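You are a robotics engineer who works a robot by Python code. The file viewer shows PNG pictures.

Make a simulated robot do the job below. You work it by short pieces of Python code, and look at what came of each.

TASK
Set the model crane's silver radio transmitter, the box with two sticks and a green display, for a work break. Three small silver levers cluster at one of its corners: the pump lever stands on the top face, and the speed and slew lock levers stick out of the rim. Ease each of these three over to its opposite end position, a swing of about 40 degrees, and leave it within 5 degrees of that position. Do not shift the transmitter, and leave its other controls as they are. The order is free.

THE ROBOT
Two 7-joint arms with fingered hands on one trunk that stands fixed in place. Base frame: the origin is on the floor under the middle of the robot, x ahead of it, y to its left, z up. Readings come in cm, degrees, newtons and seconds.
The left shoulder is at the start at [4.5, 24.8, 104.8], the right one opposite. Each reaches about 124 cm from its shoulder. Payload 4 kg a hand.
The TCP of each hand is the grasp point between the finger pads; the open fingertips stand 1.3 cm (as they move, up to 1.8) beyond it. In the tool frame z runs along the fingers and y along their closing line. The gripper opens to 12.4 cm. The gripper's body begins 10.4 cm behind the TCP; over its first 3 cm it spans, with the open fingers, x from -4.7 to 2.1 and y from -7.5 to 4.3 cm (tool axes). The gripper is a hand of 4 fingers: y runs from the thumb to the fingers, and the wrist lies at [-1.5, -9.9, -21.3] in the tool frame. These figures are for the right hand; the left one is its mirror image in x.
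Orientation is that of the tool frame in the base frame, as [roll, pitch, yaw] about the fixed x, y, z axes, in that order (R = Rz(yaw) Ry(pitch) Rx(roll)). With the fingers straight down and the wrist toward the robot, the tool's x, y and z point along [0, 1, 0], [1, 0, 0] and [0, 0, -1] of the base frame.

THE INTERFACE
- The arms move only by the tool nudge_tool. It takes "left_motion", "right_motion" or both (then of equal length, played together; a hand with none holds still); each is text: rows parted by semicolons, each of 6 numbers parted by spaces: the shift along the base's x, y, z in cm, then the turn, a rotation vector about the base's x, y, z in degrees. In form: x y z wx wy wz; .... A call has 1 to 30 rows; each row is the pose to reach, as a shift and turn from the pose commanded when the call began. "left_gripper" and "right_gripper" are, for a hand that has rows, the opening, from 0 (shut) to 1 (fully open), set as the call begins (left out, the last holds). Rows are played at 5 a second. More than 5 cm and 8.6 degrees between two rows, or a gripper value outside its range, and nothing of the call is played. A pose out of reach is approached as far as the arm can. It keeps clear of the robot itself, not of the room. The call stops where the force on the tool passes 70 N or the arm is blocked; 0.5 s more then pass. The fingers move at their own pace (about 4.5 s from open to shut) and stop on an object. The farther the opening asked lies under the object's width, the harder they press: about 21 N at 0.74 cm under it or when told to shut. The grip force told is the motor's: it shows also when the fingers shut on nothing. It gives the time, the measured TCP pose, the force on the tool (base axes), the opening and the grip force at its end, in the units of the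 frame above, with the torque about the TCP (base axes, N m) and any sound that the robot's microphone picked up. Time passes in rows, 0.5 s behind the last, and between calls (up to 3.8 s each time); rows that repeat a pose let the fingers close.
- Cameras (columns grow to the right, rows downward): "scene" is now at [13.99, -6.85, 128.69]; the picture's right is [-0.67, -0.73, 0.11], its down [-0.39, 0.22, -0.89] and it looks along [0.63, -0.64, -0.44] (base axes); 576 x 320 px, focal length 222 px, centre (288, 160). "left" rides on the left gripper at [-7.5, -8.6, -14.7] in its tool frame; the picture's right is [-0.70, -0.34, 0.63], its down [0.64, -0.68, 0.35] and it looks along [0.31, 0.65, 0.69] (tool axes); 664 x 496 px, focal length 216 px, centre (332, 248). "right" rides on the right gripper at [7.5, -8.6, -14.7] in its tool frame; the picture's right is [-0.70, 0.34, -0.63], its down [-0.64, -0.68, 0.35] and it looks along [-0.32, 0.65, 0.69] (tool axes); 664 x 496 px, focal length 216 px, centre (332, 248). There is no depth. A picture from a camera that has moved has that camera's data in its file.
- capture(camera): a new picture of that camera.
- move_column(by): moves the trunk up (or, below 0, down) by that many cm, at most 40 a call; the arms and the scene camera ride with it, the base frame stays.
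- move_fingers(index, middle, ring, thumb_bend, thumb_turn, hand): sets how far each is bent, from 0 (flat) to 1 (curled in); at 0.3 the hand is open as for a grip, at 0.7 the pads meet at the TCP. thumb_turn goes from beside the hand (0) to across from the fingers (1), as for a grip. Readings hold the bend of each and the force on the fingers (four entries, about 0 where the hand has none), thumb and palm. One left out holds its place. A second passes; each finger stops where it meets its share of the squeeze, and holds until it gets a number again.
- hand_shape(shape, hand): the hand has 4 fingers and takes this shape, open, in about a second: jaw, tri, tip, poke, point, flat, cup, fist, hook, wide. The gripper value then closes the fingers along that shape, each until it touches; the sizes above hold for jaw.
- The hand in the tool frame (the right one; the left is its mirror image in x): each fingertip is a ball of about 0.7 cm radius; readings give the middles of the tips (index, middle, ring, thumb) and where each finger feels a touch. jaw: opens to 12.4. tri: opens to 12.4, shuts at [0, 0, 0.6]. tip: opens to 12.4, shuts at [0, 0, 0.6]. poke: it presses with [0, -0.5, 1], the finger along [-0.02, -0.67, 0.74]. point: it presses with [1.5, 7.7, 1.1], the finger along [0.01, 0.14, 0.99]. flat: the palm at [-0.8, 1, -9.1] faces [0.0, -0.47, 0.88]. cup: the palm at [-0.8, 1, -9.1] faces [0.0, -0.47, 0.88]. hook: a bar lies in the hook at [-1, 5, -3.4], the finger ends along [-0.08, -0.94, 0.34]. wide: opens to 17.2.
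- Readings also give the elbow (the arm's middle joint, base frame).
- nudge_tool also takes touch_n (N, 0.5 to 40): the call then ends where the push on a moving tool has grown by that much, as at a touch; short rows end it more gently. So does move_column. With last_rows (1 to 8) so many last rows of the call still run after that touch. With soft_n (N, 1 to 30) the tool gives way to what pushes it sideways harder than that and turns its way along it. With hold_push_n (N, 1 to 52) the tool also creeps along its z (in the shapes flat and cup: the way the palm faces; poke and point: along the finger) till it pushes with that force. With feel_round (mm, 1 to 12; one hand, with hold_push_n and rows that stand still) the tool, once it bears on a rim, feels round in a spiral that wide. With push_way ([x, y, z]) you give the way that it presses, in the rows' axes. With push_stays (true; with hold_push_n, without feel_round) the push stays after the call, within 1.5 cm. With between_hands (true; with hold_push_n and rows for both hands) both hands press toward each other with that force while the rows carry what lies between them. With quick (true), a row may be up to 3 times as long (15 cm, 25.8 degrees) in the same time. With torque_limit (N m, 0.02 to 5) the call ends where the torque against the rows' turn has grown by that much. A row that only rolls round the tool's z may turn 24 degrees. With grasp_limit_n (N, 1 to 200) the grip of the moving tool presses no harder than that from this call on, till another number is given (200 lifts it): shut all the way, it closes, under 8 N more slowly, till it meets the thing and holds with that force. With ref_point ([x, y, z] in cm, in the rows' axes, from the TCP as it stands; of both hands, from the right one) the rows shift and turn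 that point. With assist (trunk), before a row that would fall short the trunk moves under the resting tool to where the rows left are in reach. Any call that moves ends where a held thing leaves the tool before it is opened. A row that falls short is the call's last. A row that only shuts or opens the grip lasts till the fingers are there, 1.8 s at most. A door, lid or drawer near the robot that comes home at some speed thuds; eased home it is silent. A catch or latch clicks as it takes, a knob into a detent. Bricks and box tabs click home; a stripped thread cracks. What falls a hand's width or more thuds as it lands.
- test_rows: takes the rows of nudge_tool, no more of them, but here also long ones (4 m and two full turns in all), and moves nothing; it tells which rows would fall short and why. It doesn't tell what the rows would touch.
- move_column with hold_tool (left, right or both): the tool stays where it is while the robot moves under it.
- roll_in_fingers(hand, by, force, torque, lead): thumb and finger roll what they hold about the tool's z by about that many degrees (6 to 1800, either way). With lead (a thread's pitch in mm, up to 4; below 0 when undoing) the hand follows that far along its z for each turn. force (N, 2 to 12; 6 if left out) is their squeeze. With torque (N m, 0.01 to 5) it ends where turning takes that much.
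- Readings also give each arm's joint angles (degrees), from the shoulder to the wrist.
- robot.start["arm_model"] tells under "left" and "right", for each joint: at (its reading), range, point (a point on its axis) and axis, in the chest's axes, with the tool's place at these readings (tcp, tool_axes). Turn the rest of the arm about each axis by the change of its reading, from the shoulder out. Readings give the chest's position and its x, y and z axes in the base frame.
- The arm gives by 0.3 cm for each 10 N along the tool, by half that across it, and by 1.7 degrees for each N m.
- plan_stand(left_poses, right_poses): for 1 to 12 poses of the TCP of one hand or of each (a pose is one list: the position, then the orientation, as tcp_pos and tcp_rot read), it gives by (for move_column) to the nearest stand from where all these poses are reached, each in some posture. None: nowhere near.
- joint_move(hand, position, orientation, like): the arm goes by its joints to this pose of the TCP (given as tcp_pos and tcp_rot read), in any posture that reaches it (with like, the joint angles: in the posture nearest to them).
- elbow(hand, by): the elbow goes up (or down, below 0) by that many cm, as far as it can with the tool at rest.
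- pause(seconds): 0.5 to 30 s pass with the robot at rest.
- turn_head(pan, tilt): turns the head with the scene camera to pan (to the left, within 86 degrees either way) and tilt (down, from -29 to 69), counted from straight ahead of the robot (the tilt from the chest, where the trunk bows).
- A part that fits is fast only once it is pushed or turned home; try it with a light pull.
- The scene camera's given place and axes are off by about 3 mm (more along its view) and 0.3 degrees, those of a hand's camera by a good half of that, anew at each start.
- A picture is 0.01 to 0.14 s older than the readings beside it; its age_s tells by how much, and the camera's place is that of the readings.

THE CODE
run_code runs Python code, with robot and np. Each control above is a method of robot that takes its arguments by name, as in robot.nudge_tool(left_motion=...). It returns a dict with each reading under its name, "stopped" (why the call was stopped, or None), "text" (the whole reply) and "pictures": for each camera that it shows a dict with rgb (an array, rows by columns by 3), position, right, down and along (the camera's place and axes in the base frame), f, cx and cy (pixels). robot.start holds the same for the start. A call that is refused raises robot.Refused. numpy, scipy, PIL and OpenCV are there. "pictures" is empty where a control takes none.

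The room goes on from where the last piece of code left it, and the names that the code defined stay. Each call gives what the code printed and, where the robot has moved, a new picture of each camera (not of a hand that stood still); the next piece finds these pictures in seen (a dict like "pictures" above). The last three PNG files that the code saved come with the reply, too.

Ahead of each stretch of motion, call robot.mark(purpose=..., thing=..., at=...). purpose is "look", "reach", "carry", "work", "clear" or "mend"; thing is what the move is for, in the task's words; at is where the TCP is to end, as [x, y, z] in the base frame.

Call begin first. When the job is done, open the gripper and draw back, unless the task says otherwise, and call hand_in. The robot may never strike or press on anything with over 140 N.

Request:
begin()

```text
The code runs in /workdir/runs/start0.
time: 0.0
left_tcp_pos: [81.77, -3.41, 94.64]
left_tcp_rot: [-179.9, -0.1, 90.2]
left_force: [-0.2, 0.5, -0.5]
left_wrist_torque: [0.02, -0.02, -0.03]
left_gripper_width: 12.34
left_grasp_force: 0.1
left_shape: jaw
left_bend: [0.3, 0.3, 0.3, 0.3, 0.98]
left_finger forces: [0.0, 0.0, 0.0, 0.0, 0.0, 0.0]
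left_fingertips: [[-0.75, 6.79, 0.54], [0.93, 6.93, 0.41], [2.54, 7.03, -0.04], [-0.03, -6.92, 0.17]]
left_joint angles: [73.7, 7.6, -40.0, 95.4, 24.1, -110.6, 43.9]
left_elbow: [52.41, 29.19, 84.52]
right_tcp_pos: [48.79, -59.37, 93.24]
right_tcp_rot: [180.0, -0.2, 90.1]
right_force: [0.7, 0.5, 0.4]
right_wrist_torque: [-0.02, -0.03, 0.02]
right_gripper_width: 12.39
right_grasp_force: 0.1
right_shape: jaw
right_bend: [0.3, 0.3, 0.3, 0.3, 0.98]
right_finger forces: [0.0, 0.0, 0.0, 0.0, 0.1, 0.1]
right_fingertips: [[0.8, 6.9, 0.48], [-0.82, 6.93, 0.51], [-2.59, 6.97, 0.03], [-0.01, -6.91, 0.07]]
right_joint angles: [38.0, 125.0, -37.0, 128.2, 96.9, -34.0, 24.9]
right_elbow: [-6.15, -68.75, 130.94]
trunk travel left (down, up): [-21.3, 26.5]
chest position: [0.93, -0.39, 105.28]
chest axes: [[0.9851, 0.001, -0.1719], [-0.0004, 1.0, 0.0038], [0.1719, -0.0036, 0.9851]]
head pan, tilt: [-43.1, 18.7]
at 0 s; pictures: scene, right, left
```

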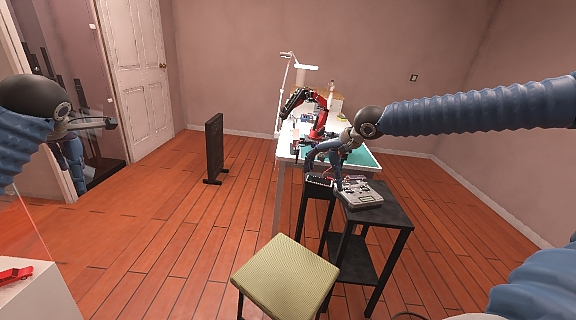

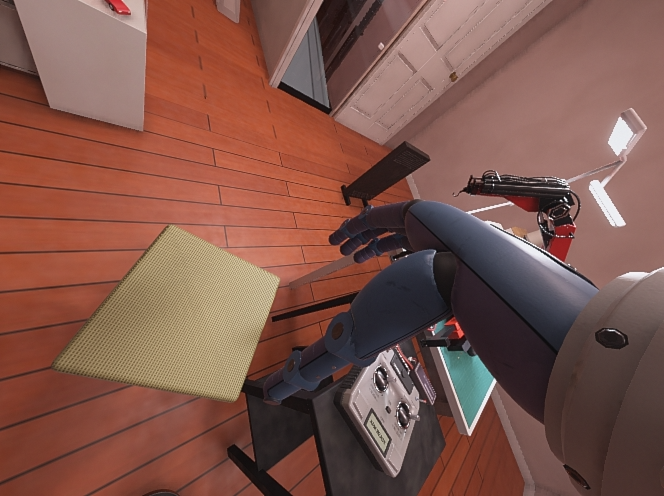

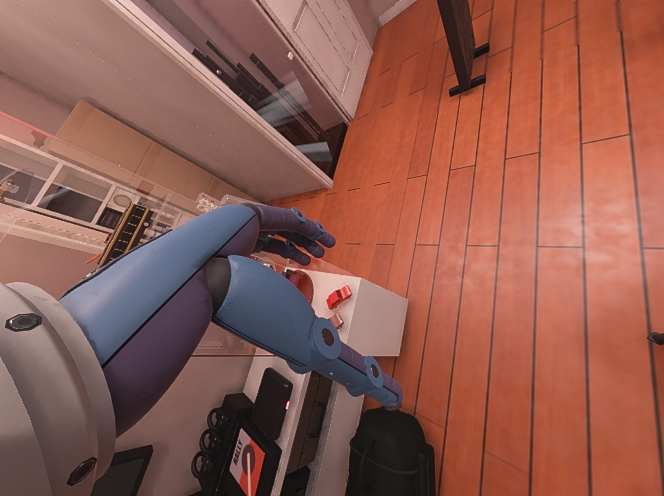

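```python
from PIL import Image
import numpy as np
S=robot.start
print(S.keys())
for k,p in S['pictures'].items():
    print(k,{a:(b if a!='rgb' else b.shape) for a,b in p.items()})
print(S['arm_model'])
def crop(p,box,s,name):
    im=Image.fromarray(p['rgb']).crop(box)
    im=im.resize((im.width*s,im.height*s),Image.BICUBIC); im.save(name)
crop(S['pictures']['scene'],(290,130,430,240),7,'a.png')
crop(S['pictures']['right'],(310,320,470,496),6,'b.png')
```

```text
dict_keys(['stopped', 'text', 'time', 'left_tcp_pos', 'left_tcp_rot', 'left_force', 'left_wrist_torque', 'left_gripper_width', 'left_grasp_force', 'left_shape', 'left_bend', 'left_finger forces', 'left_fingertips', 'left_joint angles', 'left_elbow', 'right_tcp_pos', 'right_tcp_rot', 'right_force', 'right_wrist_torque', 'right_gripper_width', 'right_grasp_force', 'right_shape', 'right_bend', 'right_finger forces', 'right_fingertips', 'right_joint angles', 'right_elbow', 'trunk travel left (down, up)', 'chest position', 'chest axes', 'head pan, tilt', 'pictures', 'arm_model'])
scene {'position': array([ 13.99,  -6.85, 128.69]), 'right': array([-0.6725, -0.7311,  0.1147]), 'down': array([-0.3941,  0.2226, -0.8917]), 'along': array([ 0.6264, -0.6449, -0.4379]), 'f': 222.2, 'cx': 288.0, 'cy': 160.0, 'age_s': 0.039, 'rgb': (320, 576, 3)}
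right {'position': array([ 40.28, -51.86, 107.99]), 'right': array([ 0.3369, -0.6965,  0.6335]), 'down': array([-0.6823, -0.6443, -0.3456]), 'along': array([ 0.6488, -0.3158, -0.6922]), 'f': 216.0, 'cx': 332.0, 'cy': 248.0, 'age_s': 0.023, 'rgb': (496, 664, 3)}
left {'position': array([ 73.24, -10.86, 109.22]), 'right': array([-0.3366, -0.6957, -0.6345]), 'down': array([-0.682 ,  0.6447, -0.3452]), 'along': array([ 0.6493,  0.3165, -0.6915]), 'f': 216.0, 'cx': 332.0, 'cy': 248.0, 'age_s': 0.034, 'rgb': (496, 664, 3)}
{'left': {'at': [73.73, 7.55, -39.98, 95.37, 24.08, -110.61, 43.88], 'range': [[-66.0, 170.0], [-23.0, 147.0], [-147.0, 147.0], [2.0, 144.0], [-164.0, 164.0], [-115.0, 115.0], [-172.0, 172.0]], 'point': [[3.54, 16.67, 0.08], [3.55, 25.2, 0.05], [18.41, 27.23, -4.23], [54.17, 29.63, -11.59], [60.84, 20.0, -1.01], [67.42, -1.02, 23.08], [71.45, -1.05, 19.33]], 'axis': [[-0.0006, -1.0, 0.0037], [0.2762, 0.0034, 0.9611], [-0.9529, -0.1298, 0.2743], [-0.0812, -0.7619, -0.6426], [-0.2019, 0.6439, -0.738], [-0.4723, -0.7241, -0.5026], [-0.732, 0.0046, 0.6813]], 'slides': [False, False, False, False, False, False, False], 'tcp': [80.9, -2.65, 3.82], 'tool_axes': [[0.0, 1.0, -0.0067], [0.9846, 0.0011, 0.1746], [0.1746, -0.0066, -0.9846]]}, 'right': {'at': [37.98, 124.98, -36.96, 128.15, 96.9, -34.02, 24.9], 'range': [[-66.0, 170.0], [-23.0, 147.0], [-147.0, 147.0], [2.0, 144.0], [-164.0, 164.0], [-115.0, 115.0], [-172.0, 172.0]], 'point': [[3.52, -15.88, 0.2], [3.52, -24.41, 0.23], [-2.02, -37.16, 7.31], [-11.55, -68.18, 24.21], [4.17, -67.72, 22.77], [35.26, -60.09, 16.41], [39.29, -60.12, 12.66]], 'axis': [[-0.0006, -1.0, 0.0037], [-0.7856, -0.0018, -0.6187], [-0.3552, -0.8175, 0.4534], [0.0676, 0.4613, 0.8847], [0.9526, 0.2337, -0.1947], [0.2863, -0.9052, 0.3142],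 [0.732, -0.0049, -0.6813]], 'slides': [False, False, False, False, False, False, False], 'tcp': [48.74, -58.72, -2.86], 'tool_axes': [[0.0006, 1.0, -0.0066], [0.9846, 0.0006, 0.1746], [0.1746, -0.0066, -0.9846]]}}
at 0 s; pictures: a.png, b.png
```

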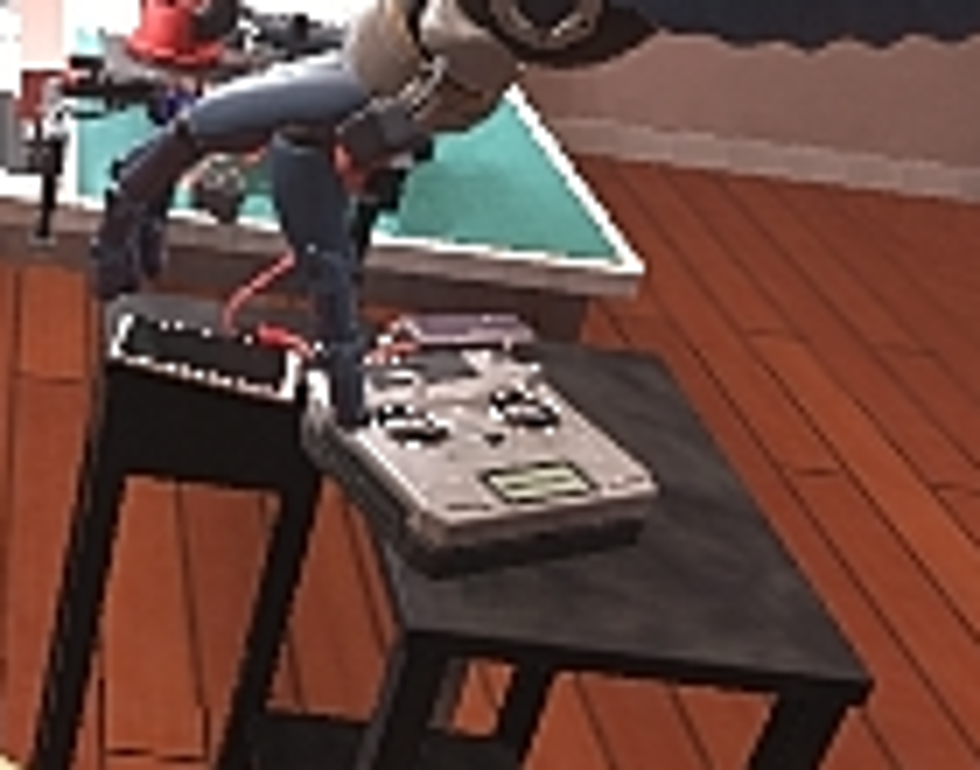

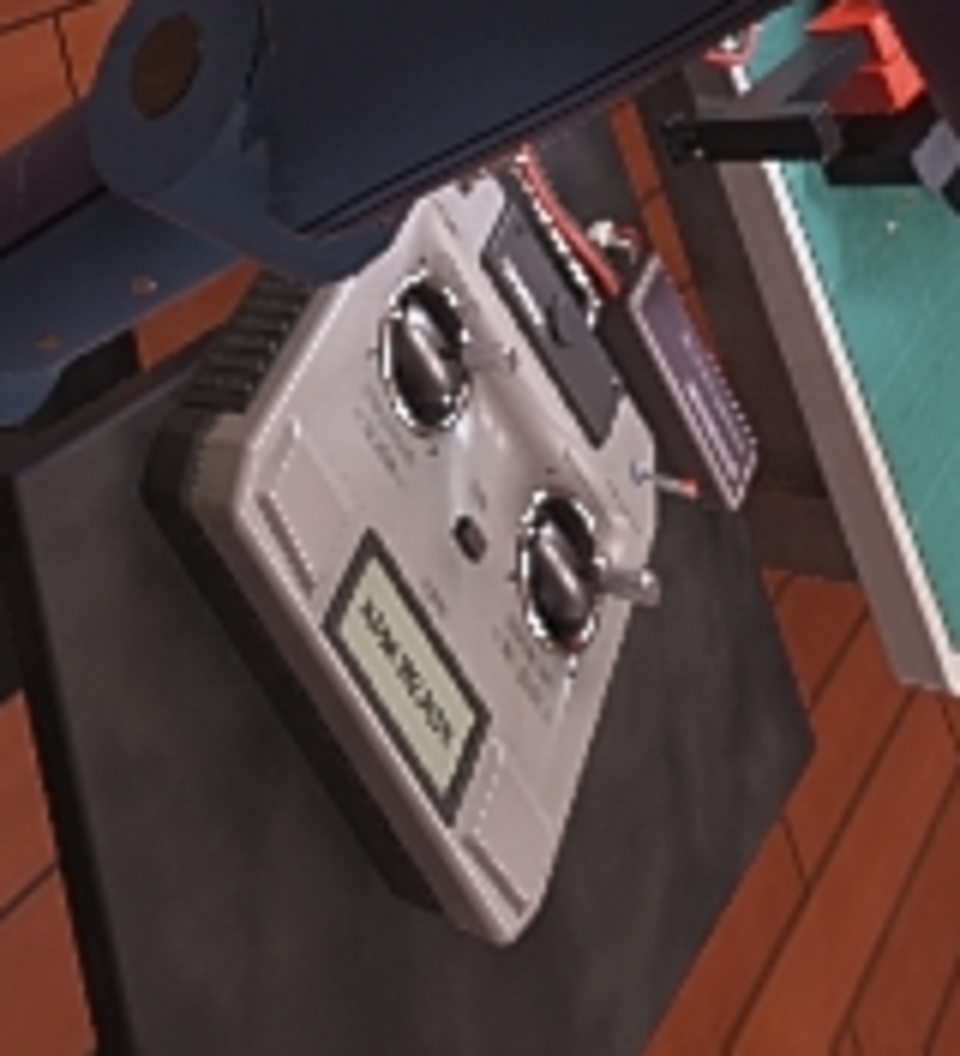

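```python
from scipy.spatial.transform import Rotation as Rot
np.set_printoptions(precision=2,suppress=True)
def ray(p,u,v):
    d=p['along']+p['right']*(u-p['cx'])/p['f']+p['down']*(v-p['cy'])/p['f']
    return np.array(p['position']),d/np.linalg.norm(d)
def tri(obs):
    A=np.zeros((3,3));b=np.zeros(3)
    rs=[ray(*o) for o in obs]
    for o,d in rs:
        M=np.eye(3)-np.outer(d,d);A+=M;b+=M@o
    x=np.linalg.solve(A,b)
    return x,np.array([np.linalg.norm(np.cross(x-o,d)) for o,d in rs])
def proj(p,x):
    d=np.array(x)-p['position']
    return np.array([p['cx']+p['f']*(d@p['right'])/(d@p['along']),p['cy']+p['f']*(d@p['down'])/(d@p['along'])])
def onz(p,u,v,z):
    o,d=ray(p,u,v);return o+d*(z-o[2])/d[2]
sc=S['pictures']['scene'];r0=S['pictures']['right']
for n,a,b in [('disp',(537,483),(410,675)),('nl',(440,525),(238,510)),('nr',(655,490),(505,942)),('button',(494,438),(468,537)),('lstick',(410,425),(425,355)),('rstick',(525,410),(560,570)),('table nl',(410,630),(5,475)),('table fr',(658,355),(815,745)),('batt r',(535,335),(745,500))]:
    print(n,*tri([(sc,290+a[0]/7,130+a[1]/7),(r0,310+b[0]/6,320+b[1]/6)]))
```

```text
disp [ 45.89 -93.26  73.32] [0.04 0.04]
nl [ 47.56 -85.17  72.5 ] [0.17 0.17]
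nr [  41.14 -100.37   72.69] [0.13 0.13]
button [ 50.03 -94.46  73.89] [0.14 0.14]
lstick [ 54.13 -90.67  74.01] [0.1 0.1]
rstick [  50.94 -100.28   73.4 ] [0.19 0.19]
table nl [ 45.65 -80.02  68.09] [0.24 0.24]
table fr [  52.74 -128.48   67.53] [0.14 0.14]
batt r [  59.87 -120.38   68.44] [0.07 0.07]
at 0 s; pictures: none, as the robot has not moved
```

```python
crop(sc,(250,40,430,220),6,'a.png')
crop(r0,(380,90,664,450),3,'b.png')
for n,a,b in [('bench corner',(290+640/7,130+268/7),(470,436))]:
    print(n,*tri([(sc,*a),(r0,*b)]))
import cv2
def topview(p,z,x0,x1,y0,y1,s):
    # picture up = +x, right = -y
    ys=np.arange(y1,y0,-1/s);xs=np.arange(x1,x0,-1/s)
    Y,X=np.meshgrid(ys,xs)
    D=np.stack([X,Y,np.full_like(X,z)],-1)-p['position']
    w=D@p['along']
    u=p['cx']+p['f']*(D@p['right'])/w-0.5;v=p['cy']+p['f']*(D@p['down'])/w-0.5
    return cv2.remap(p['rgb'],u.astype('f4'),v.astype('f4'),cv2.INTER_CUBIC)
Image.fromarray(np.hstack([topview(sc,73,30,100,-130,-60,10),topview(r0,73,30,100,-130,-60,10)])).save('c.png')
```

```text
bench corner [  55.29 -125.32   75.45] [0.15 0.15]
at 0 s; pictures: a.png, b.png, c.png
```

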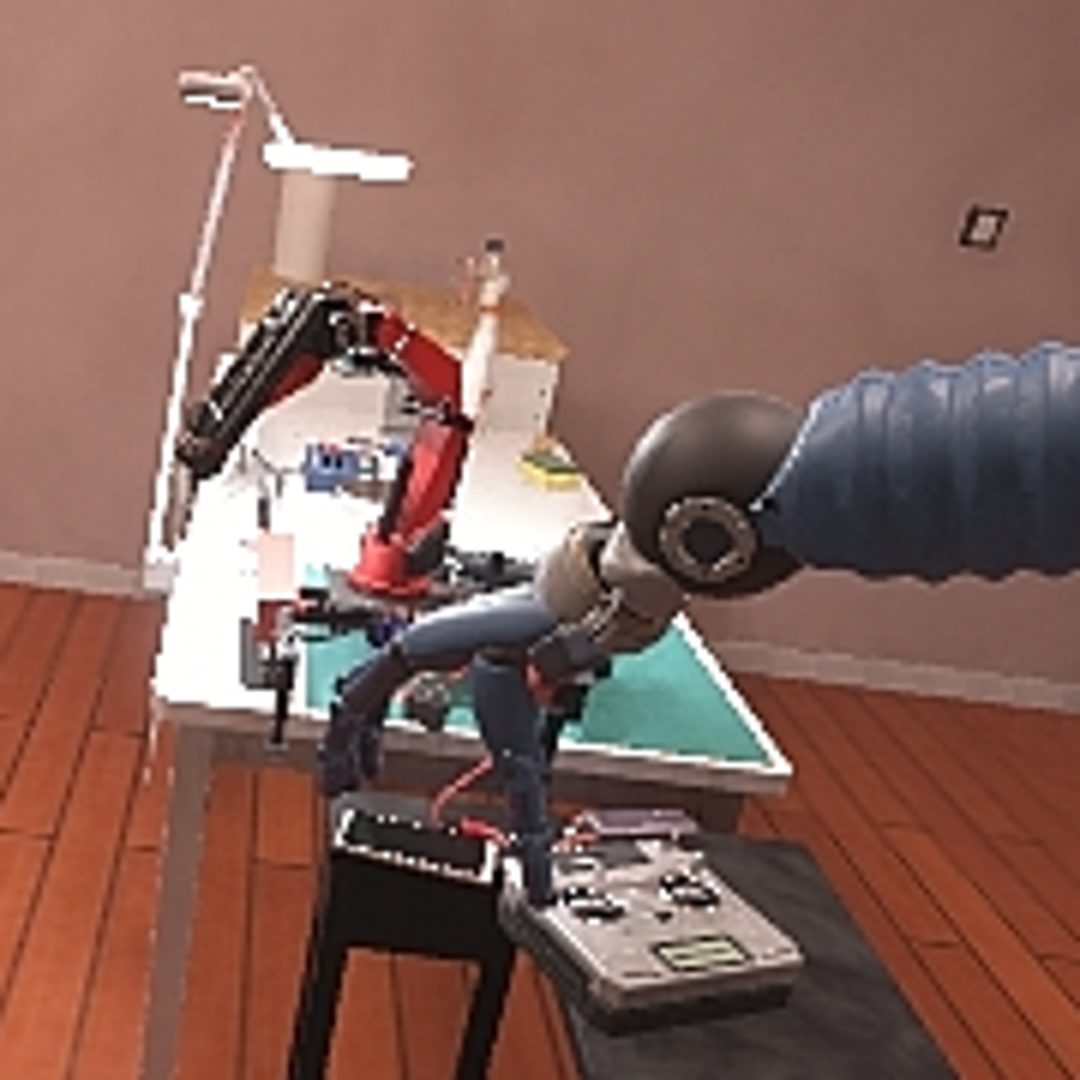

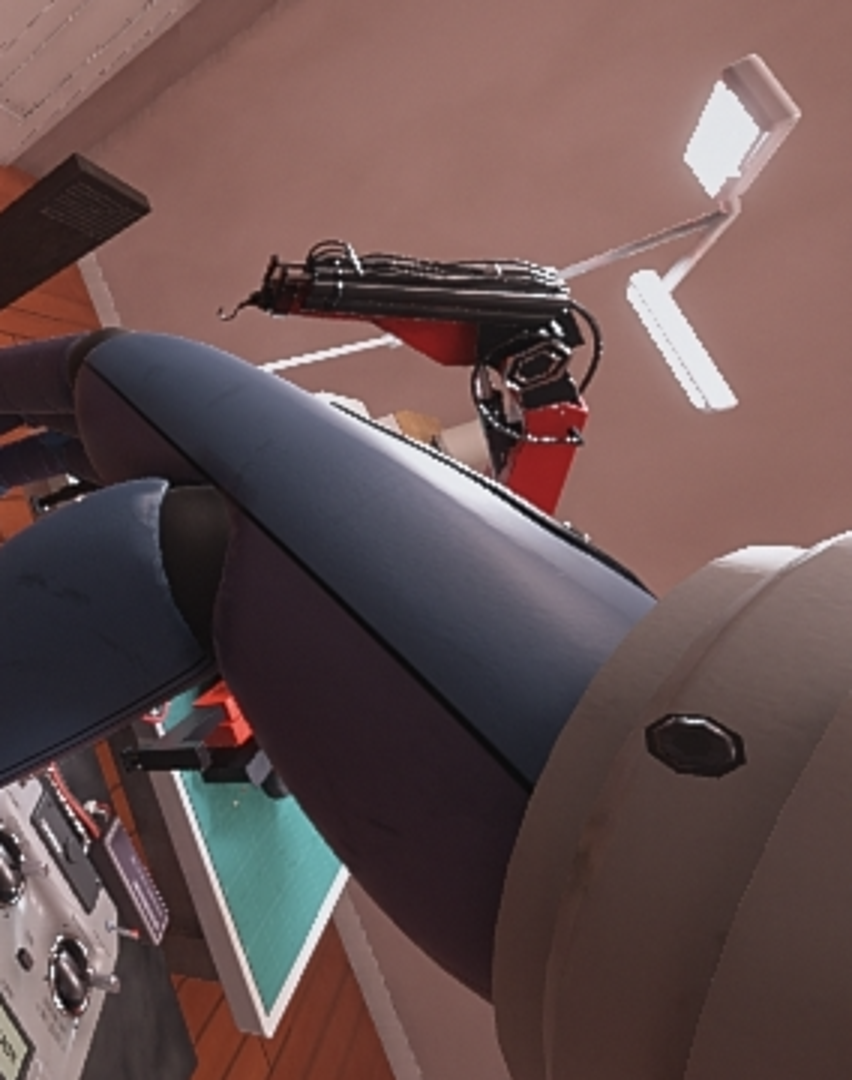

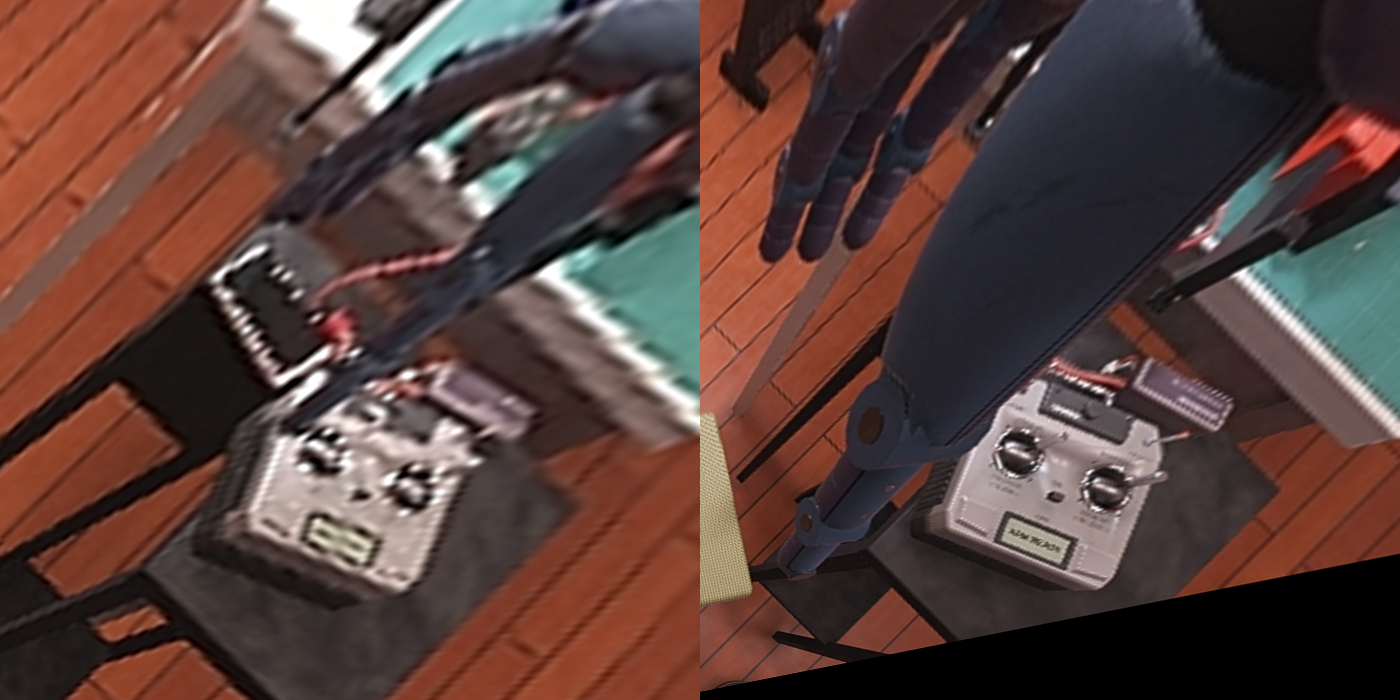

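```python
for n,a,b in [('boom tip',(195,455),(275,290)),('boom knee',(345,325),(540,368)),('lamp',(405,170),(720,405)),('lamp2',(215,90),(730,130)),('outrigger',(540,790),(130,760))]:
    print(n,*tri([(sc,250+a[0]/6,40+a[1]/6),(r0,380+b[0]/3,90+b[1]/3)]))
print(onz(sc,250+160/6,40+700/6,75.5))
```

```text
boom tip [ 95.25 -82.26  98.72] [0.34 0.34]
boom knee [ 93.8  -97.23 109.59] [0.02 0.02]
lamp [ 116.92 -129.16  120.52] [0.25 0.25]
lamp2 [116.89 -99.86 126.29] [0.3 0.3]
outrigger [  77.24 -119.82   64.28] [0.24 0.24]
[ 96.38 -82.36  75.5 ]
at 0 s; pictures: none, as the robot has not moved
```

```python
last=S
def RR(r): return Rot.from_euler('xyz',r['right_tcp_rot'],degrees=True)
def PP(r): return np.array(r['right_tcp_pos'])
def tip(r): return PP(r)+RR(r).apply(r['right_fingertips'][0])
def show(r):
    print('t',r['time'],'stop',r['stopped'],'tcp',r['right_tcp_pos'],r['right_tcp_rot'],'tip',tip(r),'F',r['right_force'],'ff',r['right_finger forces'])
    print('  joints',r['right_joint angles'],'elbow',r['right_elbow'],'tips',r['right_fingertips'])
def fmt(rows): return '; '.join(' '.join('%.3f'%v for v in r) for r in rows)
def ease(n):
    t=np.arange(1,n+1)/n; return 0.5-0.5*np.cos(np.pi*t)
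R1=Rot.from_euler('xyz',[180,0,15],degrees=True)
TIP=np.array([1.5,7.6,0.4])
P1=np.array([61,-87,87])-R1.apply(TIP)
rv=(R1*RR(S).inv()).as_rotvec(degrees=True)
rows=[np.r_[(P1-PP(S))*s,rv*s] for s in ease(16)]
print(P1,rv)
print(robot.test_rows(right_motion=fmt(rows))['text'])
robot.mark(purpose='reach',thing='the three levers of the transmitter',at=P1.tolist())
r=robot.hand_shape(shape='point',hand='right');show(r)
```

```text
[ 57.58 -80.05  87.4 ] [ -0.17   0.13 -75.1 ]
every row is in reach
right fingertips at the last pose, as now bent (base frame): [[60.1, -86.5, 87.1], [58.5, -86.9, 87.1], [56.9, -87.4, 87.6], [55.8, -73.3, 87.5]]
t 1.6 stop None tcp [48.74, -59.38, 93.23] [180.0, -0.2, 90.0] tip [ 56.79 -57.86  92.95] F [-0.5, 0.2, 0.7] ff [0.0, 0.0, 0.0, 0.0, 0.0, 0.0]
  joints [38.0, 125.0, -37.0, 128.2, 97.0, -34.1, 24.8] elbow [-6.57, -68.68, 130.69] tips [[1.52, 8.05, 0.29], [-0.91, -1.28, -6.42], [-2.36, -1.32, -7.3], [2.12, 4.9, -3.01]]
at 2 s; pictures: scene, right
```

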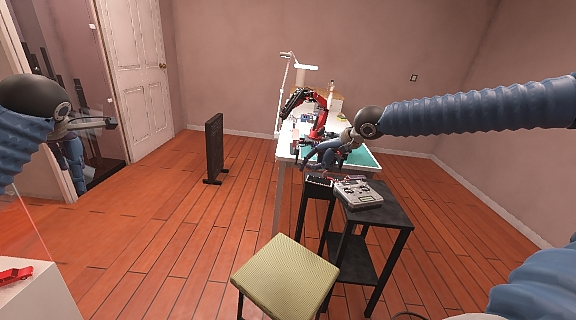

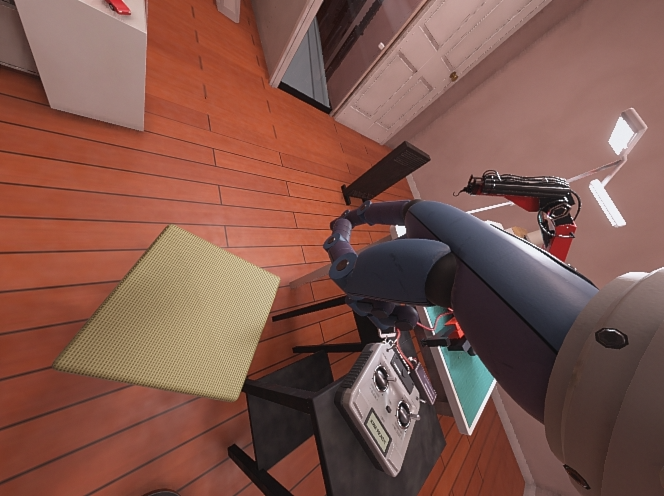

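```python
last=r
r1=seen['right'];sc1=seen['scene']
crop(r1,(340,300,440,400),10,'a.png')
crop(sc1,(315,165,390,215),13,'b.png')
crop(r1,(300,180,440,340),6,'c.png')
```

```text
at 2 s; pictures: a.png, b.png, c.png
```

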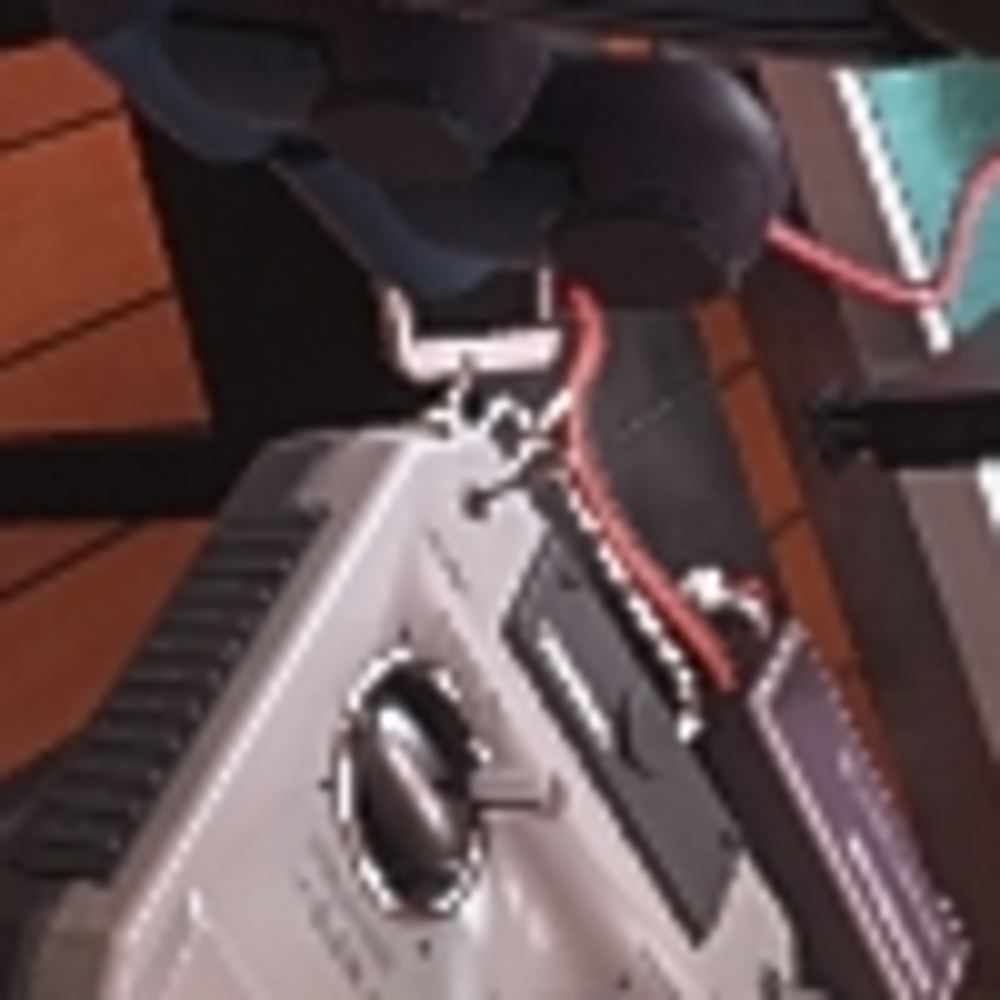

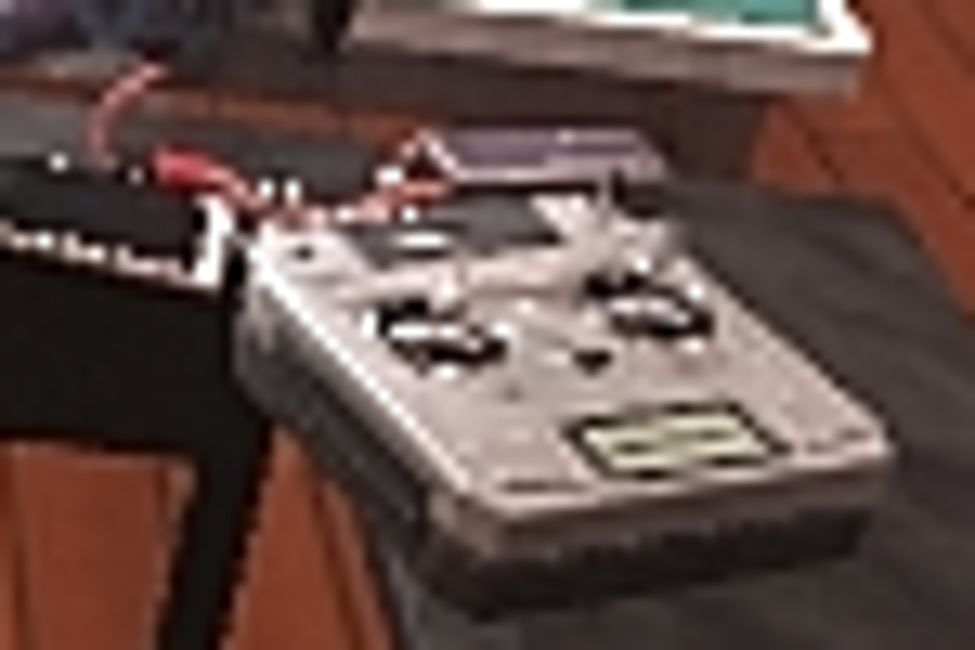

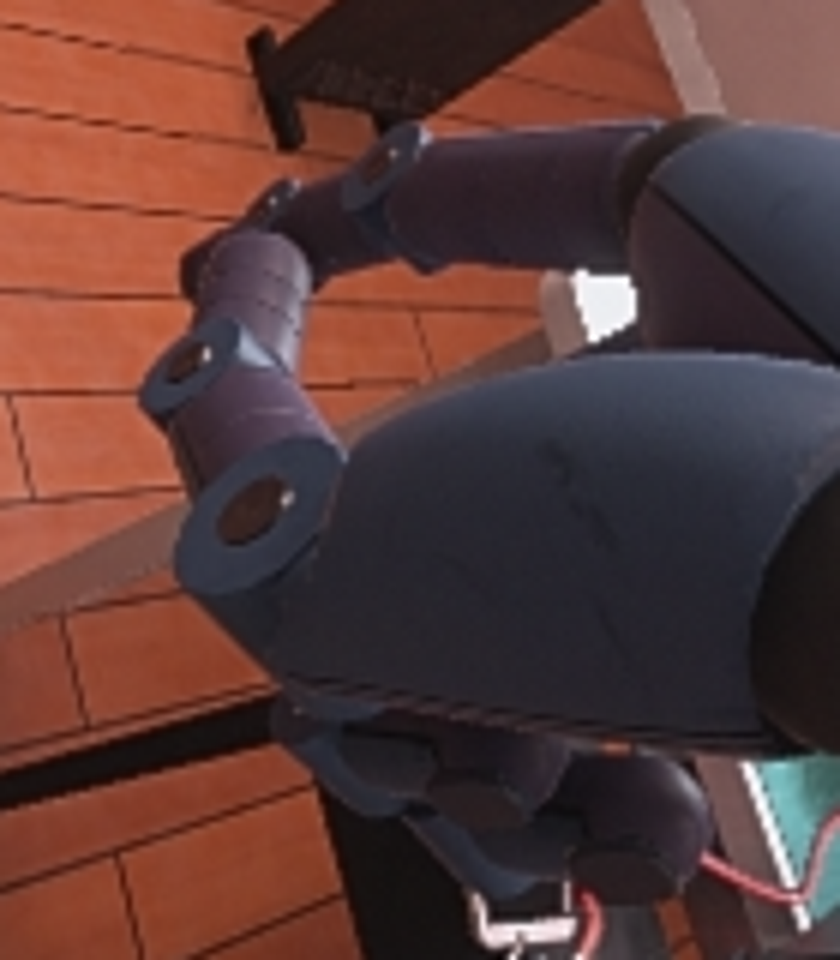

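```python
print(last['right_bend'])
print('pump base',*tri([(sc1,315+303/13,165+250/13),(r1,340+47.7,300+50.3)]))
cmdP=PP(last);cmdR=RR(last)
TIP=np.array([1.52,8.05,0.29])
def play(poses,**kw):
    """poses: list of (tip position, Rotation)"""
    global cmdP,cmdR,last
    rows=[np.r_[(t-R.apply(TIP))-cmdP,(R*cmdR.inv()).as_rotvec(degrees=True)] for t,R in poses]
    r=robot.nudge_tool(right_motion=fmt(rows),**kw)
    last=r
    if r['stopped'] is None:
        t,R=poses[-1];cmdP=t-R.apply(TIP);cmdR=R
    else:
        cmdP=PP(r);cmdR=RR(r)
    show(r);return r
def test(poses):
    rows=[np.r_[(t-R.apply(TIP))-cmdP,(R*cmdR.inv()).as_rotvec(degrees=True)] for t,R in poses]
    print(robot.test_rows(right_motion=fmt(rows))['text'])
def ctip(): return cmdP+cmdR.apply(TIP)
def line(t1,R1,n,t0=None,R0=None):
    t0=ctip() if t0 is None else np.array(t0,float);R0=cmdR if R0 is None else R0
    rv=(R1*R0.inv()).as_rotvec()
    return [(t0+(np.array(t1)-t0)*s,Rot.from_rotvec(rv*s)*R0) for s in ease(n)]
def tcp_of(t,R): return (np.array(t)-R.apply(TIP)).round(1).tolist()
R1=Rot.from_euler('xyz',[180,0,15],degrees=True)
t1=[61,-92,82]
robot.mark(purpose='reach',thing='the three levers of the transmitter',at=tcp_of(t1,R1))
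r=play(line(t1,R1,18))
```

```text
[0.23, 0.97, 0.98, 1.0, 0.87]
pump base [ 60.27 -91.06  74.1 ] [0.12 0.12]
t 6.3 stop None tcp [57.63, -84.54, 82.43] [-180.0, 0.0, 15.2] tip [ 61.07 -91.45  81.94] F [0.2, -0.7, 0.0] ff [0.1, 0.0, 0.1, 0.0, 0.1, 0.0]
  joints [10.6, 109.3, -19.7, 100.3, 66.5, -66.5, 94.5] elbow [7.89, -74.12, 120.72] tips [[1.51, 7.57, 0.49], [-0.86, -1.14, -6.97], [-2.39, -1.36, -7.6], [2.04, 4.73, -3.14]]
at 6 s; pictures: scene, right
```

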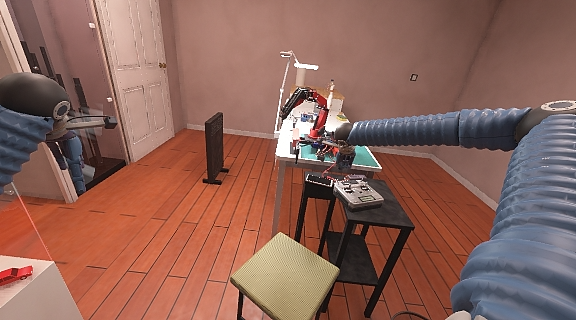

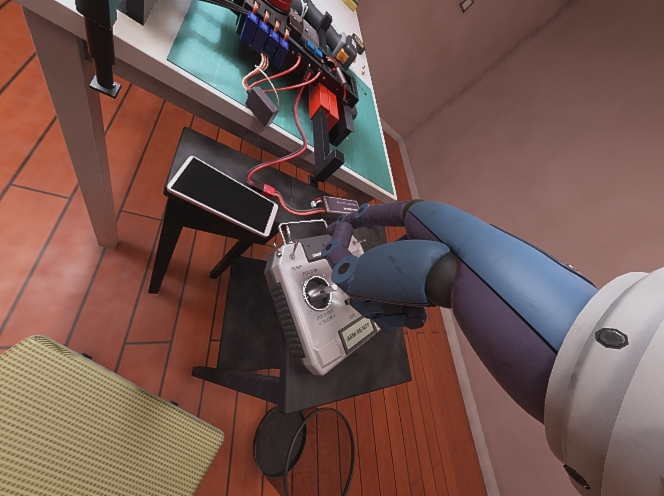

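```python
r2=seen['right'];sc2=seen['scene']
TIP=np.array([1.51,7.57,0.49])
crop(r2,(255,205,335,285),13,'a.png')
crop(r2,(230,170,400,390),5,'b.png')
```

```text
at 6 s; pictures: a.png, b.png
```

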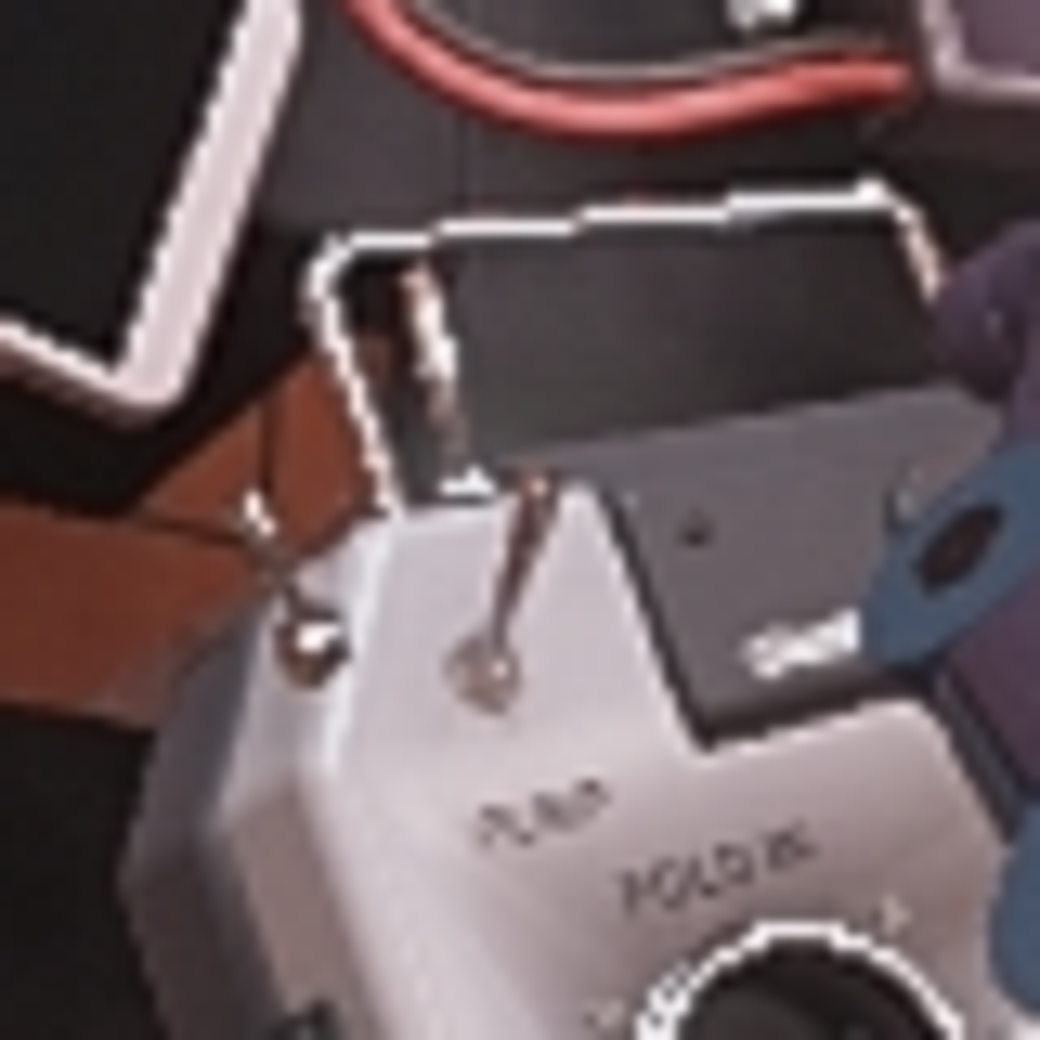

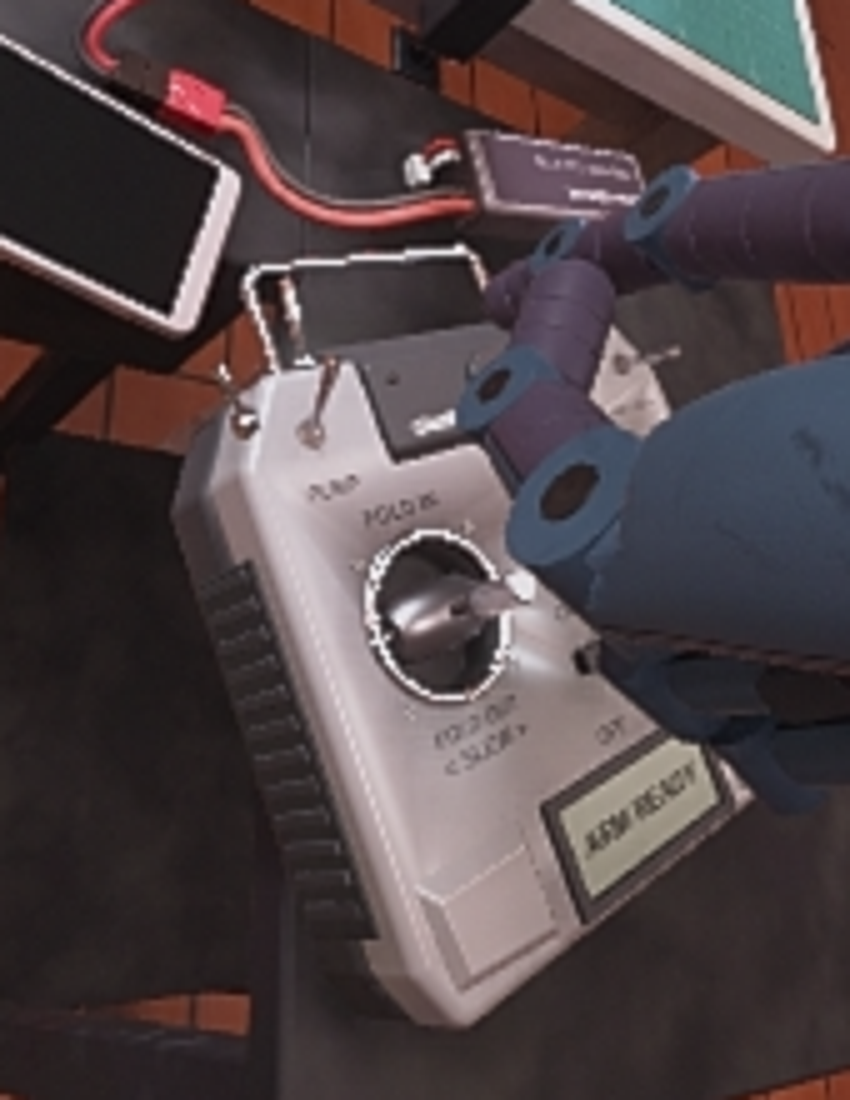

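```python
A=lambda a:(r1,340+a[0]/10,300+a[1]/10)
B=lambda a:(r2,255+a[0]/13,205+a[1]/13)
for n,a,b in [('pump base',(477,503),(485,675)),('pump tip',(547,463),(537,485)),('long base',(505,425),(465,485)),('long tip',(568,392),(415,268)),('short base',(440,418),(312,650)),('short tip',(467,365),(250,500)),('plate corner',(503,632),(708,748)),('plate far',(527,480),(597,490)),('screw',(570,580),(695,528)),('handle r',(690,725),(885,195)),('PUMP',(447,558),(545,815))]:
    print(n,*tri([A(a),B(b)]))
B5=lambda a:(r2,230+a[0]/5,170+a[1]/5)
A6=lambda a:(r1,310+a[0]/6,320+a[1]/6)
for n,a,b in [('disp fl',(372,530),(543,808)),('disp nl',(322,628),(585,925)),('lstick tip',(512,358),(522,588)),('r lever base',(640,472),(622,362)),('r lever tip',(695,488),(678,351)),('button',(468,537),(587,658))]:
    print(n,*tri([A6(a),B5(b)]))
ims=[robot.capture(camera='right')['pictures']['right'] for i in range(6)]
print([np.abs(i['rgb'].astype(float)-ims[0]['rgb']).mean() for i in ims])
r2a=dict(ims[0]);r2a['rgb']=np.mean([i['rgb'] for i in ims],0).round().astype('u1')
def crop(p,box,s,name,g=1.0):
    a=(255*(p['rgb']/255.)**g).astype('u1')
    im=Image.fromarray(a).crop(box)
    im=im.resize((im.width*s,im.height*s),Image.LANCZOS); im.save(name);return im
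crop(r2a,(265,218,315,268),20,'a.png',0.8)
crop(r1,(372,326,408,362),28,'b.png',0.8)
```

```text
pump base [ 60.82 -91.79  73.35] [0.04 0.04]
pump tip [ 62.14 -92.81  74.45] [0.1 0.1]
long base [ 62.68 -92.37  73.72] [0.34 0.34]
long tip [ 64.71 -94.14  73.54] [0. 0.]
short base [ 62.12 -90.44  73.08] [0.01 0.01]
short tip [ 63.68 -90.91  73.16] [0. 0.]
plate corner [ 58.68 -93.55  73.26] [0.03 0.03]
plate far [ 61.84 -93.49  73.83] [0.47 0.47]
screw [ 60.63 -95.11  73.57] [0.03 0.03]
handle r [  62.23 -106.47   68.85] [0.18 0.18]
PUMP [ 59.31 -91.37  73.2 ] [0.01 0.01]
disp fl [ 48.76 -90.38  73.22] [0.02 0.02]
disp nl [ 45.73 -89.16  73.15] [0.01 0.01]
lstick tip [ 54.65 -91.61  76.71] [0.01 0.01]
r lever base [  55.73 -104.78   73.06] [0.04 0.04]
r lever tip [  55.3  -104.19   75.78] [0.06 0.06]
button [ 50.2  -94.99  73.2 ] [0.05 0.05]
[np.float64(0.0), np.float64(2.1608368959709807), np.float64(1.5368611542945978), np.float64(4.219432164140433), np.float64(1.752897679427387), np.float64(12.315001943256899)]
at 6 s; pictures: a.png, b.png
```

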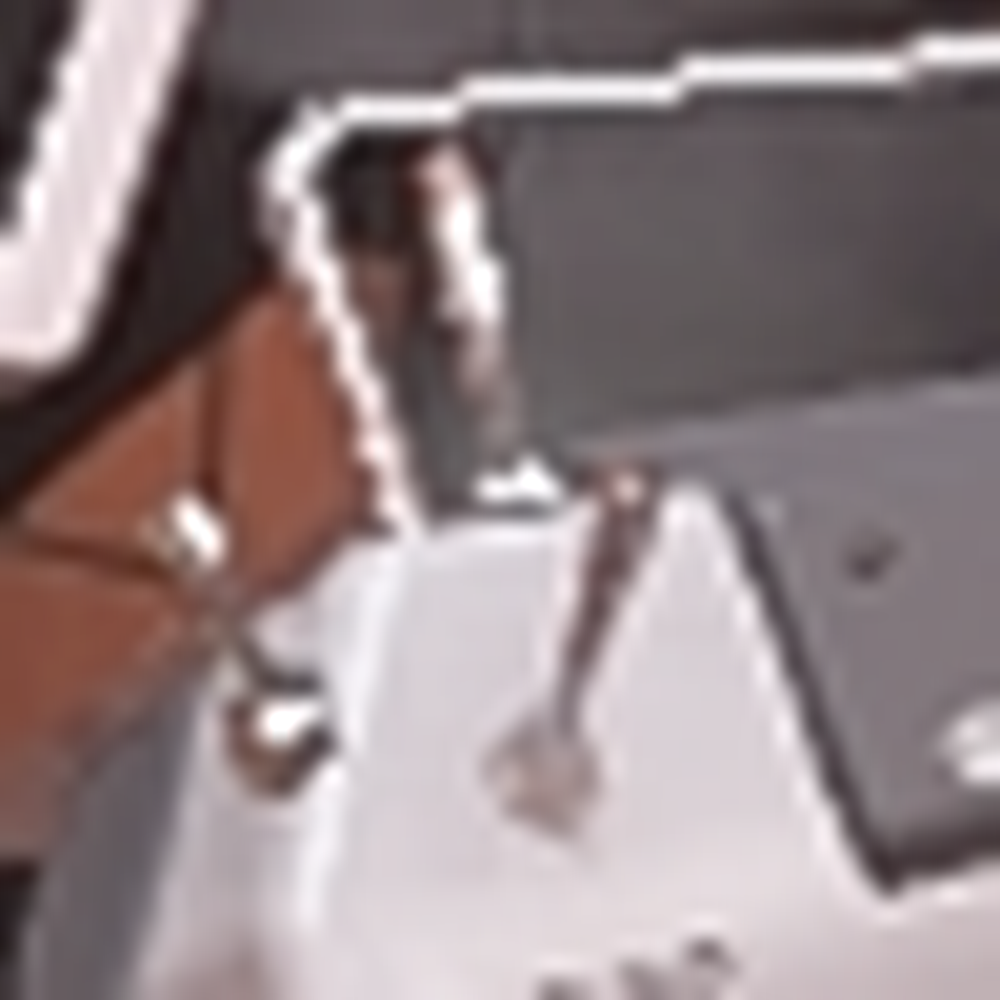

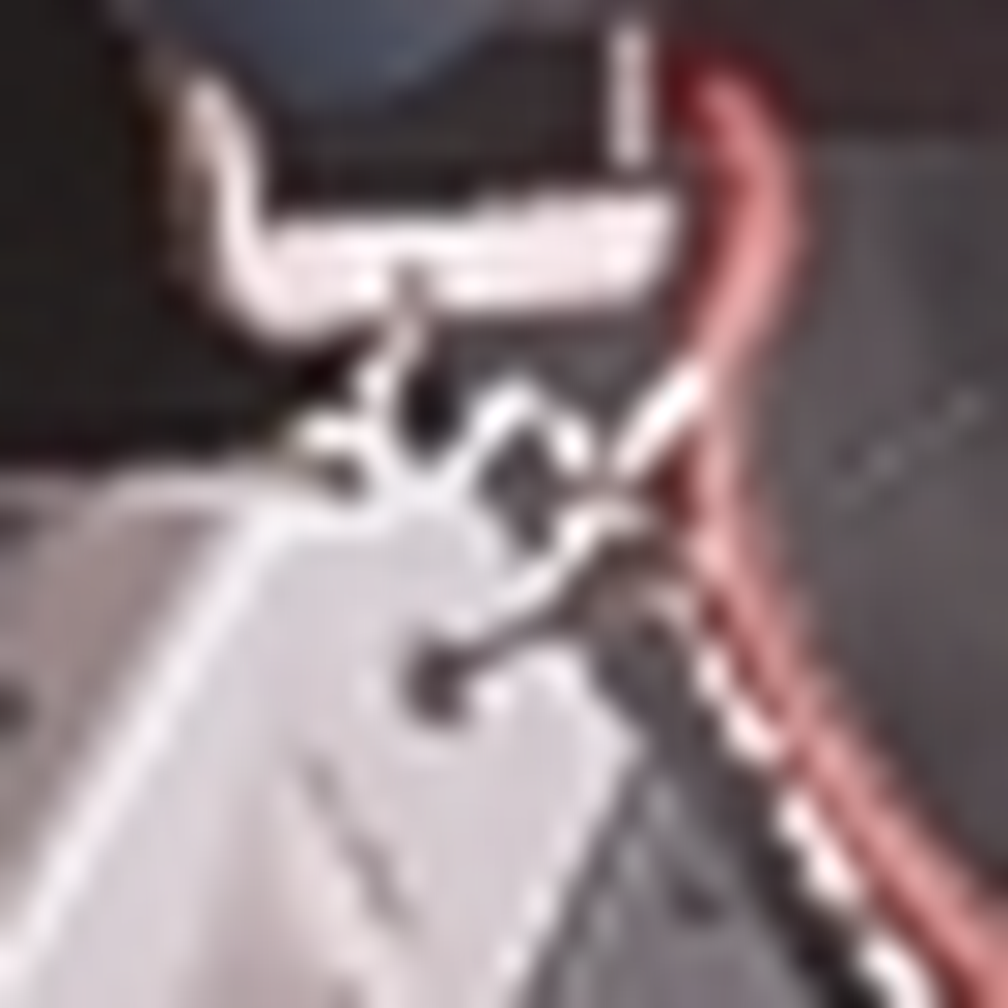

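```python
O=np.array([60.8,-91.8,73.25]);yaw=np.radians(-21.5)
Fw=np.array([np.cos(yaw),np.sin(yaw),0]);Lf=np.array([-np.sin(yaw),np.cos(yaw),0]);Up=np.array([0,0,1.])
M=np.stack([Fw,Lf,Up],1)
loc=lambda x:M.T@(np.array(x)-O)
wor=lambda l:O+M@np.array(l,float)
A=lambda a:(r1,372+a[0]/28,326+a[1]/28)
B=lambda a:(r2,265+a[0]/20,218+a[1]/20)
for n,a,b in [('pump base',(450,690),(545,775)),('pump tip',(620,535),(628,490)),('long tip',(700,370),(445,165)),('short base',(335,455),(280,735)),('short tip',(410,285),(180,520)),('plate corner',(540,975),(890,890)),('screw',(695,905),(868,555)),('handle l',(520,395),(300,130))]:
    x,e=tri([A(a),B(b)]);print(n,loc(x),e)
print('cams',loc(r1['position']),loc(r2['position']),loc(sc2['position']))
def topl(p,z,f0,f1,l0,l1,s):
    ls=np.arange(l1,l0,-1/s);fs=np.arange(f1,f0,-1/s)
    Lg,Fg=np.meshgrid(ls,fs)
    D=O+np.stack([Fg,Lg,np.full_like(Fg,z)],-1)@M.T-p['position']
    w=D@p['along']
    u=p['cx']+p['f']*(D@p['right'])/w-0.5;v=p['cy']+p['f']*(D@p['down'])/w-0.5
    im=cv2.remap(p['rgb'],u.astype('f4'),v.astype('f4'),cv2.INTER_CUBIC)
    for f in range(int(np.ceil(f0)),int(f1)+1):
        for l in range(int(np.ceil(l0)),int(l1)+1):
            cv2.circle(im,(int((l1-l)*s),int((f1-f)*s)),2 if (f%5==0 and l%5==0) else 1,(0,255,0),-1)
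    return im
Image.fromarray(np.hstack([topl(r2a,0,-18,10,-18,6,28),topl(r1,0,-18,10,-18,6,28)])).save('a.png')
Image.fromarray(topl(r2a,0,-5,7,-6,6,80)).save('b.png')
```

```text
pump base [ 0.03 -0.05  0.1 ] [0.09 0.09]
pump tip [ 1.53 -0.15  1.39] [0.22 0.22]
long tip [ 4.31 -0.6   0.51] [0.01 0.01]
short base [ 0.79  1.6  -0.33] [0.02 0.02]
short tip [2.25 2.05 0.06] [0.01 0.01]
plate corner [-1.45 -1.67  0.85] [0.08 0.08]
screw [ 1.07 -3.24  0.2 ] [0.03 0.03]
handle l [ 6.19 -2.23 -3.28] [0.02 0.02]
cams [-33.76  29.61  34.74] [-4.71 16.91 24.07] [-74.53  61.85  55.34]
at 6 s; pictures: a.png, b.png
```

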